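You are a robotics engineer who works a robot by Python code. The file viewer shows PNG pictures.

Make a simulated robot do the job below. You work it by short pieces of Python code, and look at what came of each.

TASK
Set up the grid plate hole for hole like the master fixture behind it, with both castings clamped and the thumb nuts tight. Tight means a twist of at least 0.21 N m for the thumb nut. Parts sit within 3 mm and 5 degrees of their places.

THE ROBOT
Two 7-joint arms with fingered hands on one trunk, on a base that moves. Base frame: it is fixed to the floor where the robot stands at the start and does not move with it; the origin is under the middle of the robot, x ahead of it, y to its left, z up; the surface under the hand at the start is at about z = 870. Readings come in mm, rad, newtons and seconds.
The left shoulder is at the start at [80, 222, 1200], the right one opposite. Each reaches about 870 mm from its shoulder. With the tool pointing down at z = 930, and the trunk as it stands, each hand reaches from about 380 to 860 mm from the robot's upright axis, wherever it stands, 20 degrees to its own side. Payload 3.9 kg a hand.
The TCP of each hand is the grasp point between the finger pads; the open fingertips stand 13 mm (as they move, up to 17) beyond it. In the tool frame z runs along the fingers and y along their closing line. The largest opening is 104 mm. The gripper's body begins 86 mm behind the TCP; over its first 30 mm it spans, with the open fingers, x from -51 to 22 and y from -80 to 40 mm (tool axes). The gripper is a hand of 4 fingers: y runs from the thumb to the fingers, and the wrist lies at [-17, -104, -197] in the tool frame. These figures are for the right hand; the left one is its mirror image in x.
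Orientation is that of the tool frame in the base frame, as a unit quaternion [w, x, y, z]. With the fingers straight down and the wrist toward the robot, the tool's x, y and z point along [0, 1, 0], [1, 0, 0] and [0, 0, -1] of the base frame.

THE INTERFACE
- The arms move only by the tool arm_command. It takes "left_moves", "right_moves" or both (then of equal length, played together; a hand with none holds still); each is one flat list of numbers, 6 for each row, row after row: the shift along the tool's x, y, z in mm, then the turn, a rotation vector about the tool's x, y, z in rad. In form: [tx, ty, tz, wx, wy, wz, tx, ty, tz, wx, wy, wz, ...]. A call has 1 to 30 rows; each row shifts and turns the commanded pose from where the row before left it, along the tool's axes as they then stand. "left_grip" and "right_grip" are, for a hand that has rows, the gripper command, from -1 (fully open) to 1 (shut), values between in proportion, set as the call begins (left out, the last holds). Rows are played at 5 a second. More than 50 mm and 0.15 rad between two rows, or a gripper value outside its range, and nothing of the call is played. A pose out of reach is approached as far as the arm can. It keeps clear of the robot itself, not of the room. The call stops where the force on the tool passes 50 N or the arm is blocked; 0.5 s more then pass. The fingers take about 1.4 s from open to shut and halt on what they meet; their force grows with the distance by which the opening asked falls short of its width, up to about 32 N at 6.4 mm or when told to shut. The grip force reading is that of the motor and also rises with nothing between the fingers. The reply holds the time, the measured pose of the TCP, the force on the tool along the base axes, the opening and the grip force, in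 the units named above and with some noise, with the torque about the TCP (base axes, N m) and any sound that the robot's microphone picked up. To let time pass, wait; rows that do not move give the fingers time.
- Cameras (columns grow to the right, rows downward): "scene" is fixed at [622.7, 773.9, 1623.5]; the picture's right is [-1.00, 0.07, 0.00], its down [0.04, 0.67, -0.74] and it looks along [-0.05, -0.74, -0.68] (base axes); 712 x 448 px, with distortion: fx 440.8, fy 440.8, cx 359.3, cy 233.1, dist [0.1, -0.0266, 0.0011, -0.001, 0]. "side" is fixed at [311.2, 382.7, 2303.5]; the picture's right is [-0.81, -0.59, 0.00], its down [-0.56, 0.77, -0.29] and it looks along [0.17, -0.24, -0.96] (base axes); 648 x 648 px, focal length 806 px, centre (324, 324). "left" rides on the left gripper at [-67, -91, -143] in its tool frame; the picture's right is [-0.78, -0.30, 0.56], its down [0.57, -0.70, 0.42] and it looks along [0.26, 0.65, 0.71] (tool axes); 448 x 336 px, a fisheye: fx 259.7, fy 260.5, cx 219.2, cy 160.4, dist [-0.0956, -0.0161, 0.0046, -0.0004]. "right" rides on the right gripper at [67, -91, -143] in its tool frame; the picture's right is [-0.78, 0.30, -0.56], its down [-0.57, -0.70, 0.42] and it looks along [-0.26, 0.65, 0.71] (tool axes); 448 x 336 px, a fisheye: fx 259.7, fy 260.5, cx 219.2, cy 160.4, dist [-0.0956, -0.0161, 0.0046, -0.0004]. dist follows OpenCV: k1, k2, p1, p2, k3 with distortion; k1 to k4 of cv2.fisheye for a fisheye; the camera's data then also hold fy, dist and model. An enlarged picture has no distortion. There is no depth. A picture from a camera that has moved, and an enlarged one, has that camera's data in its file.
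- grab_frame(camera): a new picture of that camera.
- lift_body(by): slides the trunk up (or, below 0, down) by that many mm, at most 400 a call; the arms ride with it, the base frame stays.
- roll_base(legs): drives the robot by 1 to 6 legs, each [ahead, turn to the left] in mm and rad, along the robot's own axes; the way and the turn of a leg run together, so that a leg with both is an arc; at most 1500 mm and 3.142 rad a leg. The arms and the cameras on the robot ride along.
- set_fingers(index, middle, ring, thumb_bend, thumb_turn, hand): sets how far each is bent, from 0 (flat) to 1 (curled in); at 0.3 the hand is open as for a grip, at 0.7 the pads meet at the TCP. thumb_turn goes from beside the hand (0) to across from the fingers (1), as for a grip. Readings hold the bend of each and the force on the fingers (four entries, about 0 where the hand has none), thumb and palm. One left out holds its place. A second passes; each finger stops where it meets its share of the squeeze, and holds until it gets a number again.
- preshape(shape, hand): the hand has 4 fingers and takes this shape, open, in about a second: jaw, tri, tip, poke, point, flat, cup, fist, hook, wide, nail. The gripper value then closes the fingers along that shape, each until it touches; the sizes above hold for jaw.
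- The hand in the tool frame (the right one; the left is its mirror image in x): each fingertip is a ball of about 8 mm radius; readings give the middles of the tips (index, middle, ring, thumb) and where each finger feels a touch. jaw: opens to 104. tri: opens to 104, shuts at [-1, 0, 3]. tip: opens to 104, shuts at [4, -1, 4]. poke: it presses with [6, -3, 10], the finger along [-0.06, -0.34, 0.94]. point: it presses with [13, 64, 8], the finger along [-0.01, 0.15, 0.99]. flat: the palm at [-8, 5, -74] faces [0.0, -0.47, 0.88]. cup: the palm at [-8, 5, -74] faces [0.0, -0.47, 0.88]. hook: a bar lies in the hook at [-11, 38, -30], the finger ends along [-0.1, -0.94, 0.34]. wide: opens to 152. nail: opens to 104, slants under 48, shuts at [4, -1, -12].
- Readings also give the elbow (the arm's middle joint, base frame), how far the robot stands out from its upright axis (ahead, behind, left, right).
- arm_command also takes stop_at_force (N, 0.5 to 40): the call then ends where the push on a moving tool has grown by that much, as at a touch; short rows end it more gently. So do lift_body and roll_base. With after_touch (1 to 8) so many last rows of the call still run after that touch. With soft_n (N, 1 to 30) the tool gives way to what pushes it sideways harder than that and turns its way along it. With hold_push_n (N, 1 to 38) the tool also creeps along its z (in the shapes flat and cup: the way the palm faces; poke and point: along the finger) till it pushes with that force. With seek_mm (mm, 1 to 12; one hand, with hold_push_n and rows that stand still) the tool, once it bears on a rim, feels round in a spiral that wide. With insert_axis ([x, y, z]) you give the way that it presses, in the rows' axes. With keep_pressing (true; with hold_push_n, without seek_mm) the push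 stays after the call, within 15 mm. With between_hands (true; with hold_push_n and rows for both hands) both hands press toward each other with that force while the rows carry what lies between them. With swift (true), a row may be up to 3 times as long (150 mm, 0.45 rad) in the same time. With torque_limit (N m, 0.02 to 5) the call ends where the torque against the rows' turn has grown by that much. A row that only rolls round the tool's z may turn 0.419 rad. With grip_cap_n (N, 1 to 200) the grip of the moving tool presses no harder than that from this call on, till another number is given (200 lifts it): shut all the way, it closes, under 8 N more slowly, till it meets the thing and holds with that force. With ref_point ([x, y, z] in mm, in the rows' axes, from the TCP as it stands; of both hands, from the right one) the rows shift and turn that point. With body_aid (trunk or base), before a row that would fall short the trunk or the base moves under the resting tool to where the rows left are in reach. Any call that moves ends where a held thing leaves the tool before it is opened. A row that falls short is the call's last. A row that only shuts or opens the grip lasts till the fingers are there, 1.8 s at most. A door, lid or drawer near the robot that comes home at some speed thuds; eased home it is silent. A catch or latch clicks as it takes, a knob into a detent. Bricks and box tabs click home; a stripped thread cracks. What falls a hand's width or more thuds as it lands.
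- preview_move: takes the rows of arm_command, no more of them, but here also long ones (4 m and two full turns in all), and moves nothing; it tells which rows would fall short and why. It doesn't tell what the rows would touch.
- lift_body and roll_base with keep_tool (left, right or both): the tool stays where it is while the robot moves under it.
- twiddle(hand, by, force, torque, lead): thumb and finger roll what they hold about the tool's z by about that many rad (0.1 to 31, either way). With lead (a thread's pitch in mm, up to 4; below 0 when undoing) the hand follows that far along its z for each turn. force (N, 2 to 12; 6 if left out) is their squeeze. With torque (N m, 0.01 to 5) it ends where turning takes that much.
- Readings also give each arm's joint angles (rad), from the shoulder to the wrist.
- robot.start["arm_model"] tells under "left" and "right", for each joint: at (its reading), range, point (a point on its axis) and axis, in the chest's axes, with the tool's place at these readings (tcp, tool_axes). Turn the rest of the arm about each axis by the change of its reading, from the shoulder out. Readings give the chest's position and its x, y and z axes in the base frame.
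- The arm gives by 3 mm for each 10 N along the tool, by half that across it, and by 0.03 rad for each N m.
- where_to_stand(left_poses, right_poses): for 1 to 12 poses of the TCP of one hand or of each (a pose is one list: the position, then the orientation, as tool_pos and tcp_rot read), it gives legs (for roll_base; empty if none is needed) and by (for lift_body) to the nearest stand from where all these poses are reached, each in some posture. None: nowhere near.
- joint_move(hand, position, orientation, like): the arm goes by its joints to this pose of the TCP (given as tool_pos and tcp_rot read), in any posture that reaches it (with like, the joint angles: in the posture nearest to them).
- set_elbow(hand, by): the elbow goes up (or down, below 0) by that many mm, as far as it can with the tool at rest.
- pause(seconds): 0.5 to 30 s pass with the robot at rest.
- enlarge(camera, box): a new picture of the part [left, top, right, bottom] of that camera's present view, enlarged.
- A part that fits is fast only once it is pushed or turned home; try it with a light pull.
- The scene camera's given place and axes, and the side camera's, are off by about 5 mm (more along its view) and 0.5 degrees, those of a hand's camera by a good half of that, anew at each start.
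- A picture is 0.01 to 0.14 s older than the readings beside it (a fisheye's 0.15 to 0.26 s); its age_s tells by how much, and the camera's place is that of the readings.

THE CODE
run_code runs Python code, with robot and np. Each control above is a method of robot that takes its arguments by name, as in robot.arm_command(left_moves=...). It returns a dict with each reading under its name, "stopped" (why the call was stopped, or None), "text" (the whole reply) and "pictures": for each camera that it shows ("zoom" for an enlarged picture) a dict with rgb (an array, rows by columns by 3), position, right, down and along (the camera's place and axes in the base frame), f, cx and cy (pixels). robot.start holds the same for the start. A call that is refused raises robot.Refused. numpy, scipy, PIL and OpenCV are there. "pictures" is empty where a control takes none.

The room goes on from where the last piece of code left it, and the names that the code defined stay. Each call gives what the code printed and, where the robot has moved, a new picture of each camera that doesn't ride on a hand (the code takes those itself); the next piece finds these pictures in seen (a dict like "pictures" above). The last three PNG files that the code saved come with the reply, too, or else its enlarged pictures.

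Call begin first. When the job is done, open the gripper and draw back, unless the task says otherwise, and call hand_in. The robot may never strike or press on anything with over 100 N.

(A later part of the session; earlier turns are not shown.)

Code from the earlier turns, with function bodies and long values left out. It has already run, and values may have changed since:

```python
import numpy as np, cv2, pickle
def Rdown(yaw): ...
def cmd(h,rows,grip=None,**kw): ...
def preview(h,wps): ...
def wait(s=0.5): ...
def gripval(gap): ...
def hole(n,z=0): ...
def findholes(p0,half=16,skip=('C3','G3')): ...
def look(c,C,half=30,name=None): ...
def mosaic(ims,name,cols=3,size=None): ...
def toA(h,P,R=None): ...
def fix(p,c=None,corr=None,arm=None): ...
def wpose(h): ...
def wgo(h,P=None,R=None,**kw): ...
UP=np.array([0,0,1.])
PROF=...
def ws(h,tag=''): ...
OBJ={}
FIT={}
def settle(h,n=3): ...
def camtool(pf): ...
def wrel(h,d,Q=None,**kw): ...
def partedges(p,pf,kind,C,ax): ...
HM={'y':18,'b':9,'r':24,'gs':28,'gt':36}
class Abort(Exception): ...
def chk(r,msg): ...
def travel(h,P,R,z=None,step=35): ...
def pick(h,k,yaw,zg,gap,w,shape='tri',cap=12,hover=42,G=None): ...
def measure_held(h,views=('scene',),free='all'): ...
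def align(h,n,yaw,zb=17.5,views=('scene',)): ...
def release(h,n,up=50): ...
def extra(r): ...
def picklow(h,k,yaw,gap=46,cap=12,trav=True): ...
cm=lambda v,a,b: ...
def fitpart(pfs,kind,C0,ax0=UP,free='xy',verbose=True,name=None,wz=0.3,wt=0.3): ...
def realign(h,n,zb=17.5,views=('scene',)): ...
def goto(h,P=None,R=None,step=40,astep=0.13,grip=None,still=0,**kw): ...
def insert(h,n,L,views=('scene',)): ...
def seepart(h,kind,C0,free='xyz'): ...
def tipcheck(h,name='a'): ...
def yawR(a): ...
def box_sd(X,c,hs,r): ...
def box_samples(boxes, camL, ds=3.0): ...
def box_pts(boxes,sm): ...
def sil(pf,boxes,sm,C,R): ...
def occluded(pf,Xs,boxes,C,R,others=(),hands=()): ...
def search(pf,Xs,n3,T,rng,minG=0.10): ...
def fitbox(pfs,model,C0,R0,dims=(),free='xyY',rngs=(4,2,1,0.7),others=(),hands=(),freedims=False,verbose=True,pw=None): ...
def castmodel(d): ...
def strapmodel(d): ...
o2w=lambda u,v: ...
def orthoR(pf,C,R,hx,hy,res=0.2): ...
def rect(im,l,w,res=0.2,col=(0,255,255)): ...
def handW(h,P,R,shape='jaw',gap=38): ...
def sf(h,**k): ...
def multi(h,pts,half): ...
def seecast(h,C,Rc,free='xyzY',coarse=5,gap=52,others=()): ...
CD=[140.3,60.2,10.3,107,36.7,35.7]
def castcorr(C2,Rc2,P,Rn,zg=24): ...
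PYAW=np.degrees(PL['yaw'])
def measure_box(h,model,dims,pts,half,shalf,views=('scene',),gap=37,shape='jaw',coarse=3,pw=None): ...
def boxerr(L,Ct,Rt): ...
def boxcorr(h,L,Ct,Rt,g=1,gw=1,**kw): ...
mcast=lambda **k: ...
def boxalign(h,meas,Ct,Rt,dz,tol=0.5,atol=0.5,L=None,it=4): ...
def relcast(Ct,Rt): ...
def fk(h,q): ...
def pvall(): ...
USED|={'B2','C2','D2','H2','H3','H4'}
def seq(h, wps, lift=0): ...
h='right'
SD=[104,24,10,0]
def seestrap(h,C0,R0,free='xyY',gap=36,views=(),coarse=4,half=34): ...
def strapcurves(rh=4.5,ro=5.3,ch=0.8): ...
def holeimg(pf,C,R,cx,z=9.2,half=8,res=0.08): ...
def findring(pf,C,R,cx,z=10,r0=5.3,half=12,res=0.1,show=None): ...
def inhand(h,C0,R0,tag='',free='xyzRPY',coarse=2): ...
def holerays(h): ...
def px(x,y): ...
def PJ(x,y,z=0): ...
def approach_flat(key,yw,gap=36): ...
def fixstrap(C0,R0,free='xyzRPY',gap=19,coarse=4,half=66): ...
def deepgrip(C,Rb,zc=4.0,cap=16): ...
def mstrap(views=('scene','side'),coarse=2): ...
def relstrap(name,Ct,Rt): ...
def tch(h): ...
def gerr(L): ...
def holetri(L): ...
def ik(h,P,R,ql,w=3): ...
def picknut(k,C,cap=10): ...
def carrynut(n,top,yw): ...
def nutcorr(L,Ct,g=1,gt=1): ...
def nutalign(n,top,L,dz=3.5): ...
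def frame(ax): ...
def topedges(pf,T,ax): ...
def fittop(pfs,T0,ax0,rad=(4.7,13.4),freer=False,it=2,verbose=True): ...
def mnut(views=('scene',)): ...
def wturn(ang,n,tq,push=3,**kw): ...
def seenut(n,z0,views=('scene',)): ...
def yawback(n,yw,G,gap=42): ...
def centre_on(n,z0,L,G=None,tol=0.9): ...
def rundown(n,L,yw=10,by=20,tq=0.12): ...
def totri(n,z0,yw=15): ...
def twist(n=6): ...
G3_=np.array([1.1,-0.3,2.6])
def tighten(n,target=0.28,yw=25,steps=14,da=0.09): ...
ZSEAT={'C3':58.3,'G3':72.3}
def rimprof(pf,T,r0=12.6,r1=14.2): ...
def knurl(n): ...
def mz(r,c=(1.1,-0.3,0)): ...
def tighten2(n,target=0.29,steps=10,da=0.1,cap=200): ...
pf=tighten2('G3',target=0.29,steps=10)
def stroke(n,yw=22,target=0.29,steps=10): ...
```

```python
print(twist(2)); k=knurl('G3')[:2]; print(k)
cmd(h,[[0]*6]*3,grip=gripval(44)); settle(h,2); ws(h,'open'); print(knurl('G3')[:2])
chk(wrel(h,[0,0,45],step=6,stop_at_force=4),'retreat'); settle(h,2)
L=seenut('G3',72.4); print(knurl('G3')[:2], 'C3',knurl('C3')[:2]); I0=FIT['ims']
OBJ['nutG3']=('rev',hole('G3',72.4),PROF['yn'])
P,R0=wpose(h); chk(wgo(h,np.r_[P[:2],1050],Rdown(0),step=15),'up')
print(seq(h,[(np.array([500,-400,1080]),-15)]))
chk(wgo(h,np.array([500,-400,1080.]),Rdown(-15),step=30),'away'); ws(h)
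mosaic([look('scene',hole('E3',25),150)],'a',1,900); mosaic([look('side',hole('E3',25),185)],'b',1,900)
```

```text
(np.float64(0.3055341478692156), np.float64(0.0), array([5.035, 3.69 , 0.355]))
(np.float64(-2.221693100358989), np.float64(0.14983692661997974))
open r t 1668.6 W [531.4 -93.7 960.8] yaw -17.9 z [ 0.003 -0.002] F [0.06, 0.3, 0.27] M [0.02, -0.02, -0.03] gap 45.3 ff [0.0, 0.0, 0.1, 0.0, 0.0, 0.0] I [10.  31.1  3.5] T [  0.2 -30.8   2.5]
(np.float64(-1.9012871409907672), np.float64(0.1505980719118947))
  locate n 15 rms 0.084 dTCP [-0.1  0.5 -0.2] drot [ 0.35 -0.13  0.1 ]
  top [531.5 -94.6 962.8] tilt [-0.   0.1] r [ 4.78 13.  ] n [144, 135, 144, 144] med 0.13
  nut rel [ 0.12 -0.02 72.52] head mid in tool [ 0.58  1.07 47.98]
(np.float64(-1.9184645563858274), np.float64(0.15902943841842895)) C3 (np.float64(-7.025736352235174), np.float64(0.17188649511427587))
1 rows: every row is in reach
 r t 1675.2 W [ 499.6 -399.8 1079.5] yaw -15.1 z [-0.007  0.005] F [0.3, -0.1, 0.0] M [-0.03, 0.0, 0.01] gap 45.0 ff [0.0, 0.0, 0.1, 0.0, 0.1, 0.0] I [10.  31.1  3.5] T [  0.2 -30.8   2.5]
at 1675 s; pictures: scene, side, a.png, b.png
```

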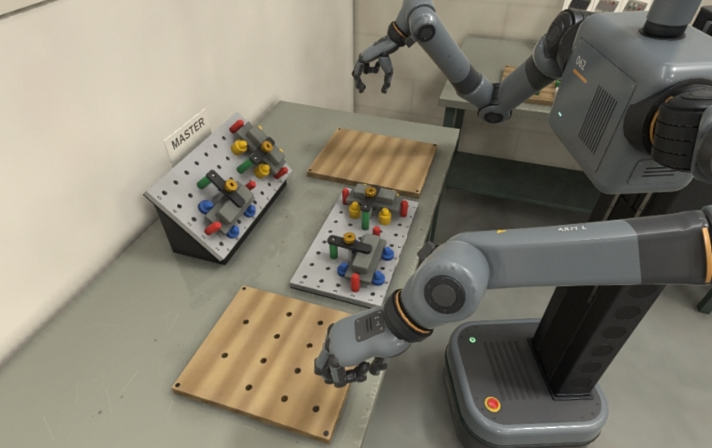

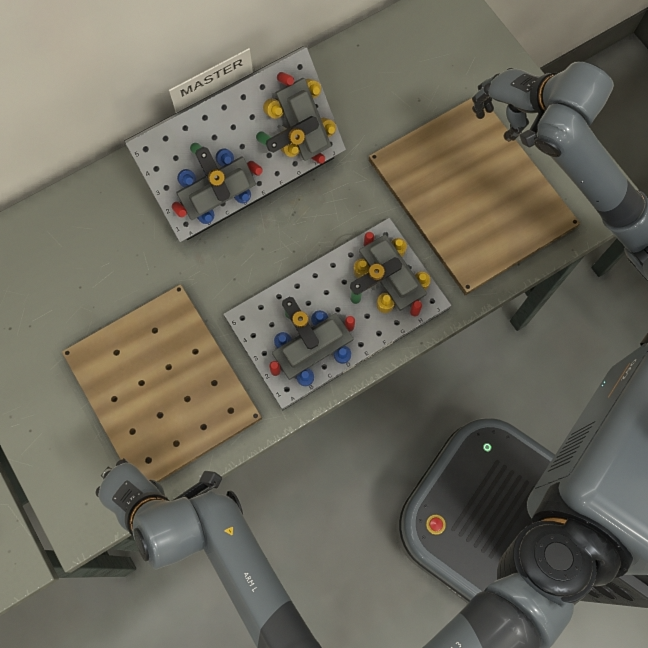

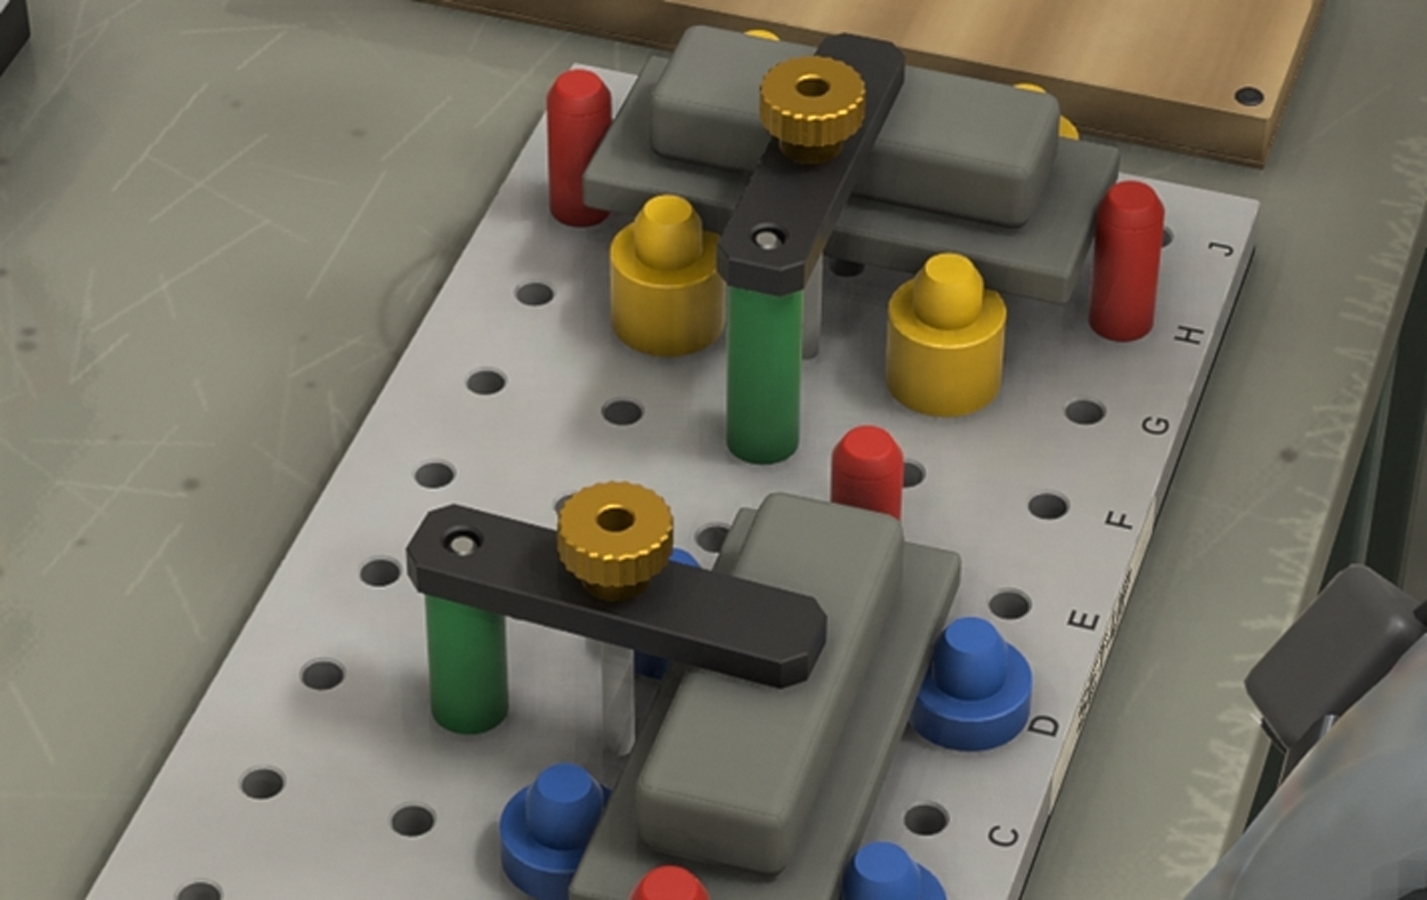

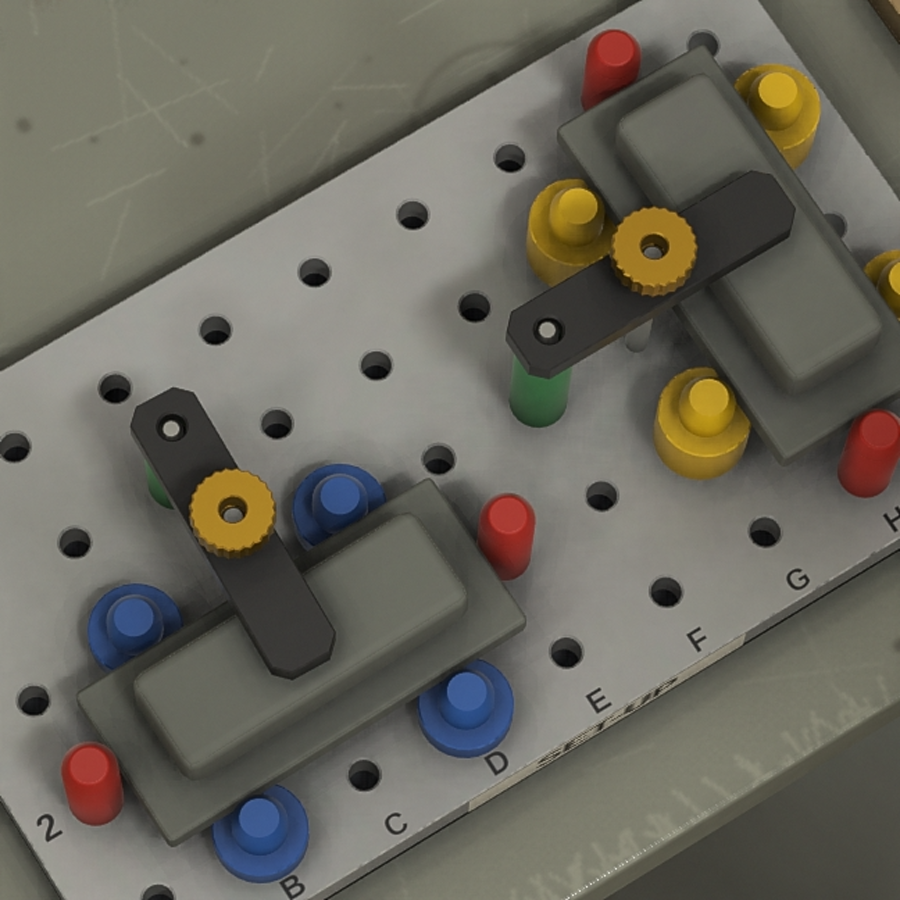

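```python
Rp=yawR(PYAW)
# plate still where it was?
pf=look('side',hole('E3'),210); o=findholes(pf,10,skip=USED); print('plate holes',len(o),'mean off',np.mean([a[4] for a in o],0).round(2))
for n,k in dict(B1='b',D1='b',B3='b',D3='b',G2='y',G4='y',J2='y',J4='y',A2='r',E2='r',H1='r',H5='r').items():
    views=['side']+(['scene'] if n in('B1','D1','B3','G2','G4','A2','E2','H1','H5') else [])
    try:
        pfs=[fix(look(c,hole(n,HM[k]),36)) for c in views]; C,ax=fitpart(pfs,k,hole(n),UP,free='xyz' if len(views)>1 else 'xy',verbose=False); print(n,k,(C-hole(n)).round(1),FIT['inl'])
    except Exception as e: print(n,'fit failed',e)
def others(skip): return [o for k,o in OBJ.items() if not k.startswith(skip)]
for name,Ct_,Rt_,model,dims,half in (('cast1',hole('C2',12),yawR(PYAW+90),castmodel,CD,85),('cast2',hole('H3',26),yawR(PYAW),castmodel,CD,85),('strap1',hole('C3',48),yawR(PYAW+180),strapmodel,SD,62),('strap2',hole('G3',62),yawR(PYAW-90),strapmodel,SD,62)):
    pfs=[fix(look(c,Ct_+UP*10,half)) for c in ('scene','side')]
    C,R=fitbox(pfs,model,Ct_,Rt_,dims,'xyzRPY',others=others(name),coarse=2,verbose=False,pw=[0.02,0.02,0.1,0.2,0.2,0.05]); print(name,end=''); boxerr(dict(C=C,Rb=R),Ct_,Rt_)
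pm=robot.enlarge(camera='side',box=[115,30,355,260])['pictures']['zoom']['rgb']; pp=robot.enlarge(camera='side',box=[215,195,460,425])['pictures']['zoom']['rgb']
mosaic([pm,pp],'a',2,850)
```

```text
plate holes 19 mean off [ 0.09 -0.04  0.  ]
B1 b [0.4 0.1 0.7] [124, 163]
D1 b [ 0.5 -0.1  0.6] [126, 182]
B3 b [ 0.  -0.3  0.7] [145, 147]
D3 b [-0.1 -0.4  0. ] [138]
G2 y [ 0.4 -0.1  0.4] [91, 180]
G4 y [ 0.4 -0.1  0.5] [55, 153]
J2 y [ 0.3 -0.   0. ] [89]
J4 y [ 0.  -0.5  0. ] [86]
A2 r [ 0.  -0.3  0.6] [176, 236]
E2 r [-0.2 -0.3  0.1] [139, 165]
H1 r [-0.2 -0.2  0.6] [191, 234]
H5 r [ 0.4 -0.7 -0.1] [158, 180]
cast1  err(part axes) [ 0.64  0.03 -1.41] rot deg [ 0.32 -0.04 -0.77]
cast2  err(part axes) [ 0.53 -0.15 -1.2 ] rot deg [ 0.57 -0.07 -0.06]
strap1  err(part axes) [ 0.43  0.5  -0.27] rot deg [-0.99 -0.05  2.29]
strap2  err(part axes) [-0.26  0.26 -0.42] rot deg [-2.14 -0.06  0.1 ]
at 1675 s; pictures: a.png
```

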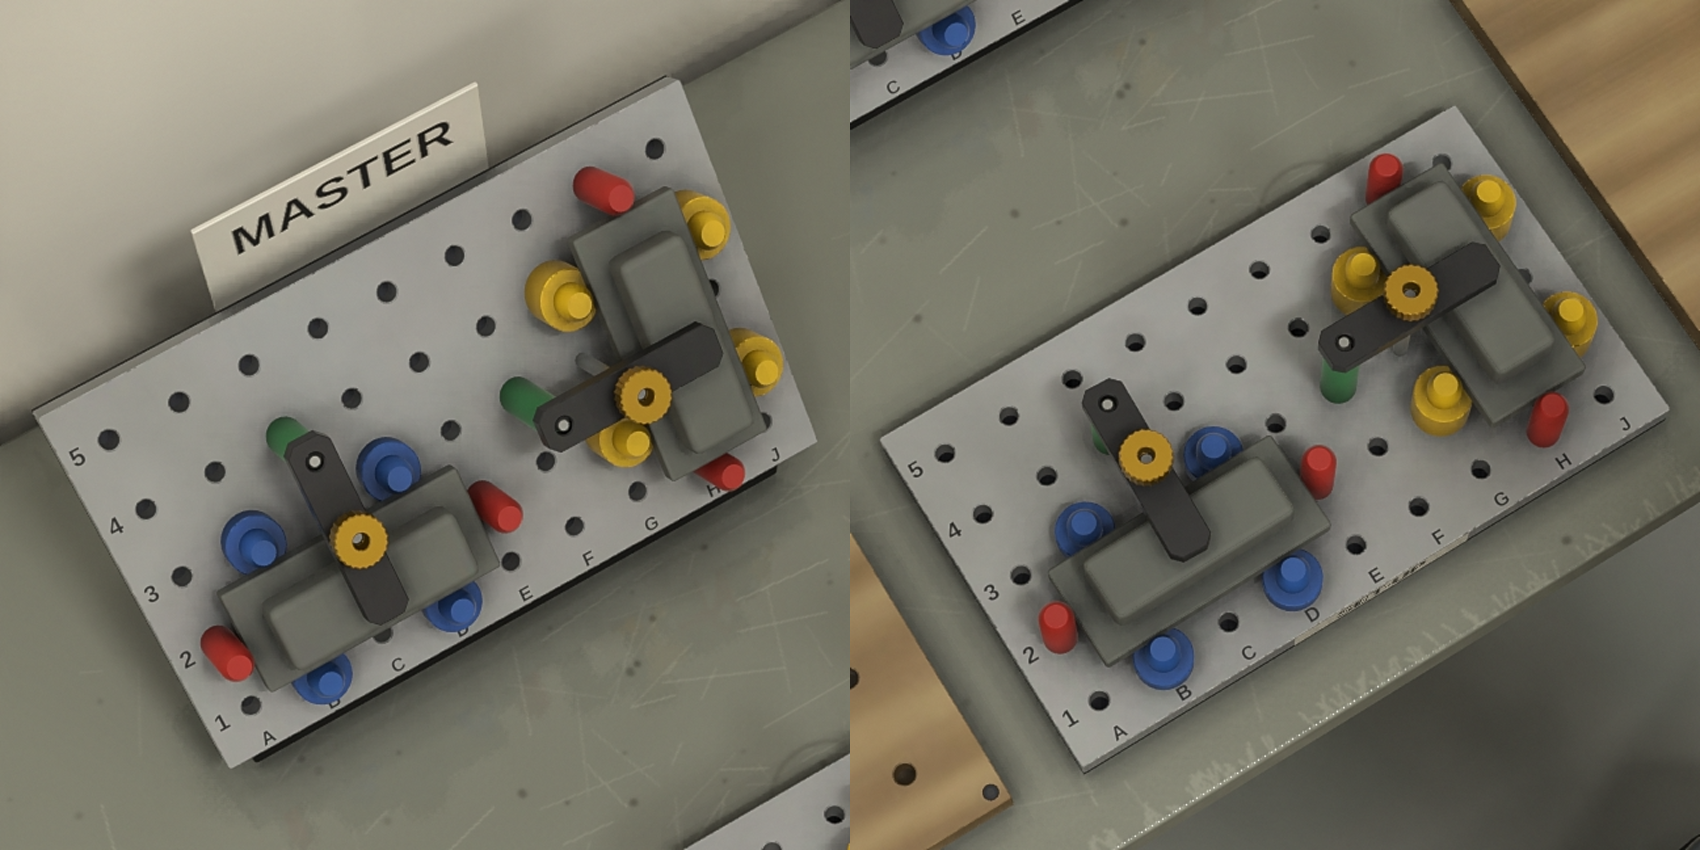

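```python
for hh,Pn,yw in (('left',np.array([500,450,1120.]),0),('right',np.array([470,-420,1120.]),-15)):
    t=preview(hh,[toA(hh,Pn,Rdown(yw))])['text'].split('\n')[0]; print(t)
    if 'every row' in t: wgo(hh,Pn,Rdown(yw),step=25,grip=-1,still=4)
    else: cmd(hh,[[0]*6]*4,grip=-1)
    ws(hh)
wait(3); print(knurl('C3')[:2],knurl('G3')[:2])
mosaic([look('scene',hole('E3',25),200)],'a',1,700)
```

```text
every row is in reach
 l t 1677.3 W [ 498.2  447.8 1121.9] yaw 0.2 z [-0.002  0.001] F [-0.17, 0.06, -0.21] M [0.01, -0.04, 0.0] gap 96.4 ff [0.0, 0.0, 0.0, 0.0, 0.0, 0.0] I [-12.3  57.5   2.9] T [  0.  -59.4   0.6]
every row is in reach
 r t 1679.4 W [ 470.4 -421.1 1119. ] yaw -15.3 z [-0.003 -0.004] F [-0.09, 0.2, 0.16] M [-0.01, 0.0, 0.0] gap 102.8 ff [0.1, 0.1, 0.1, 0.0, 0.1, 0.0] I [12.1 55.   3.8] T [ -0.5 -59.2   1.1]
(np.float64(-6.971246159739388), np.float64(0.17522430283689083)) (np.float64(-1.7829191568841602), np.float64(0.16658234788661458))
at 1684 s; pictures: scene, side, a.png
```

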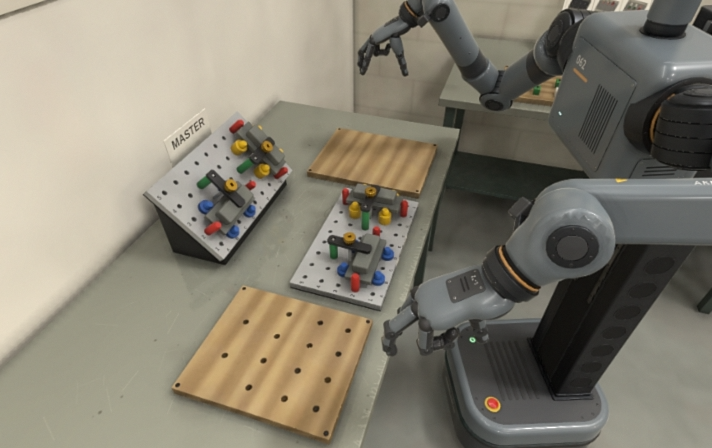

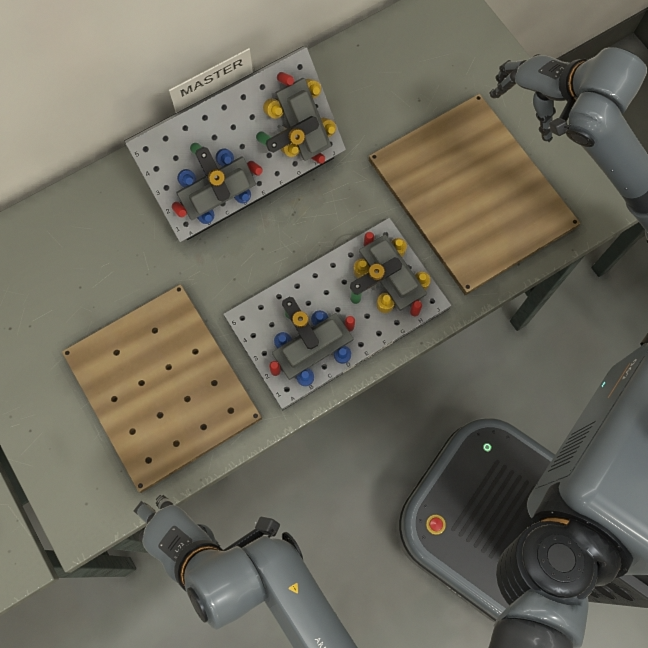

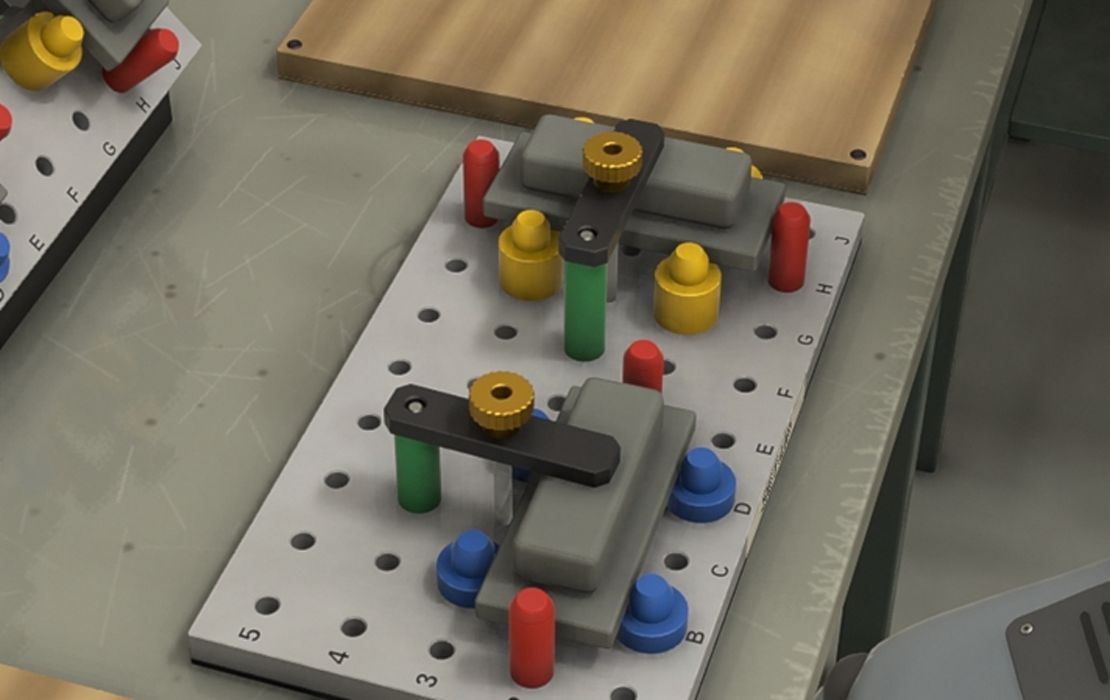

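Request:
hand_in()

```text
Handed in.
```

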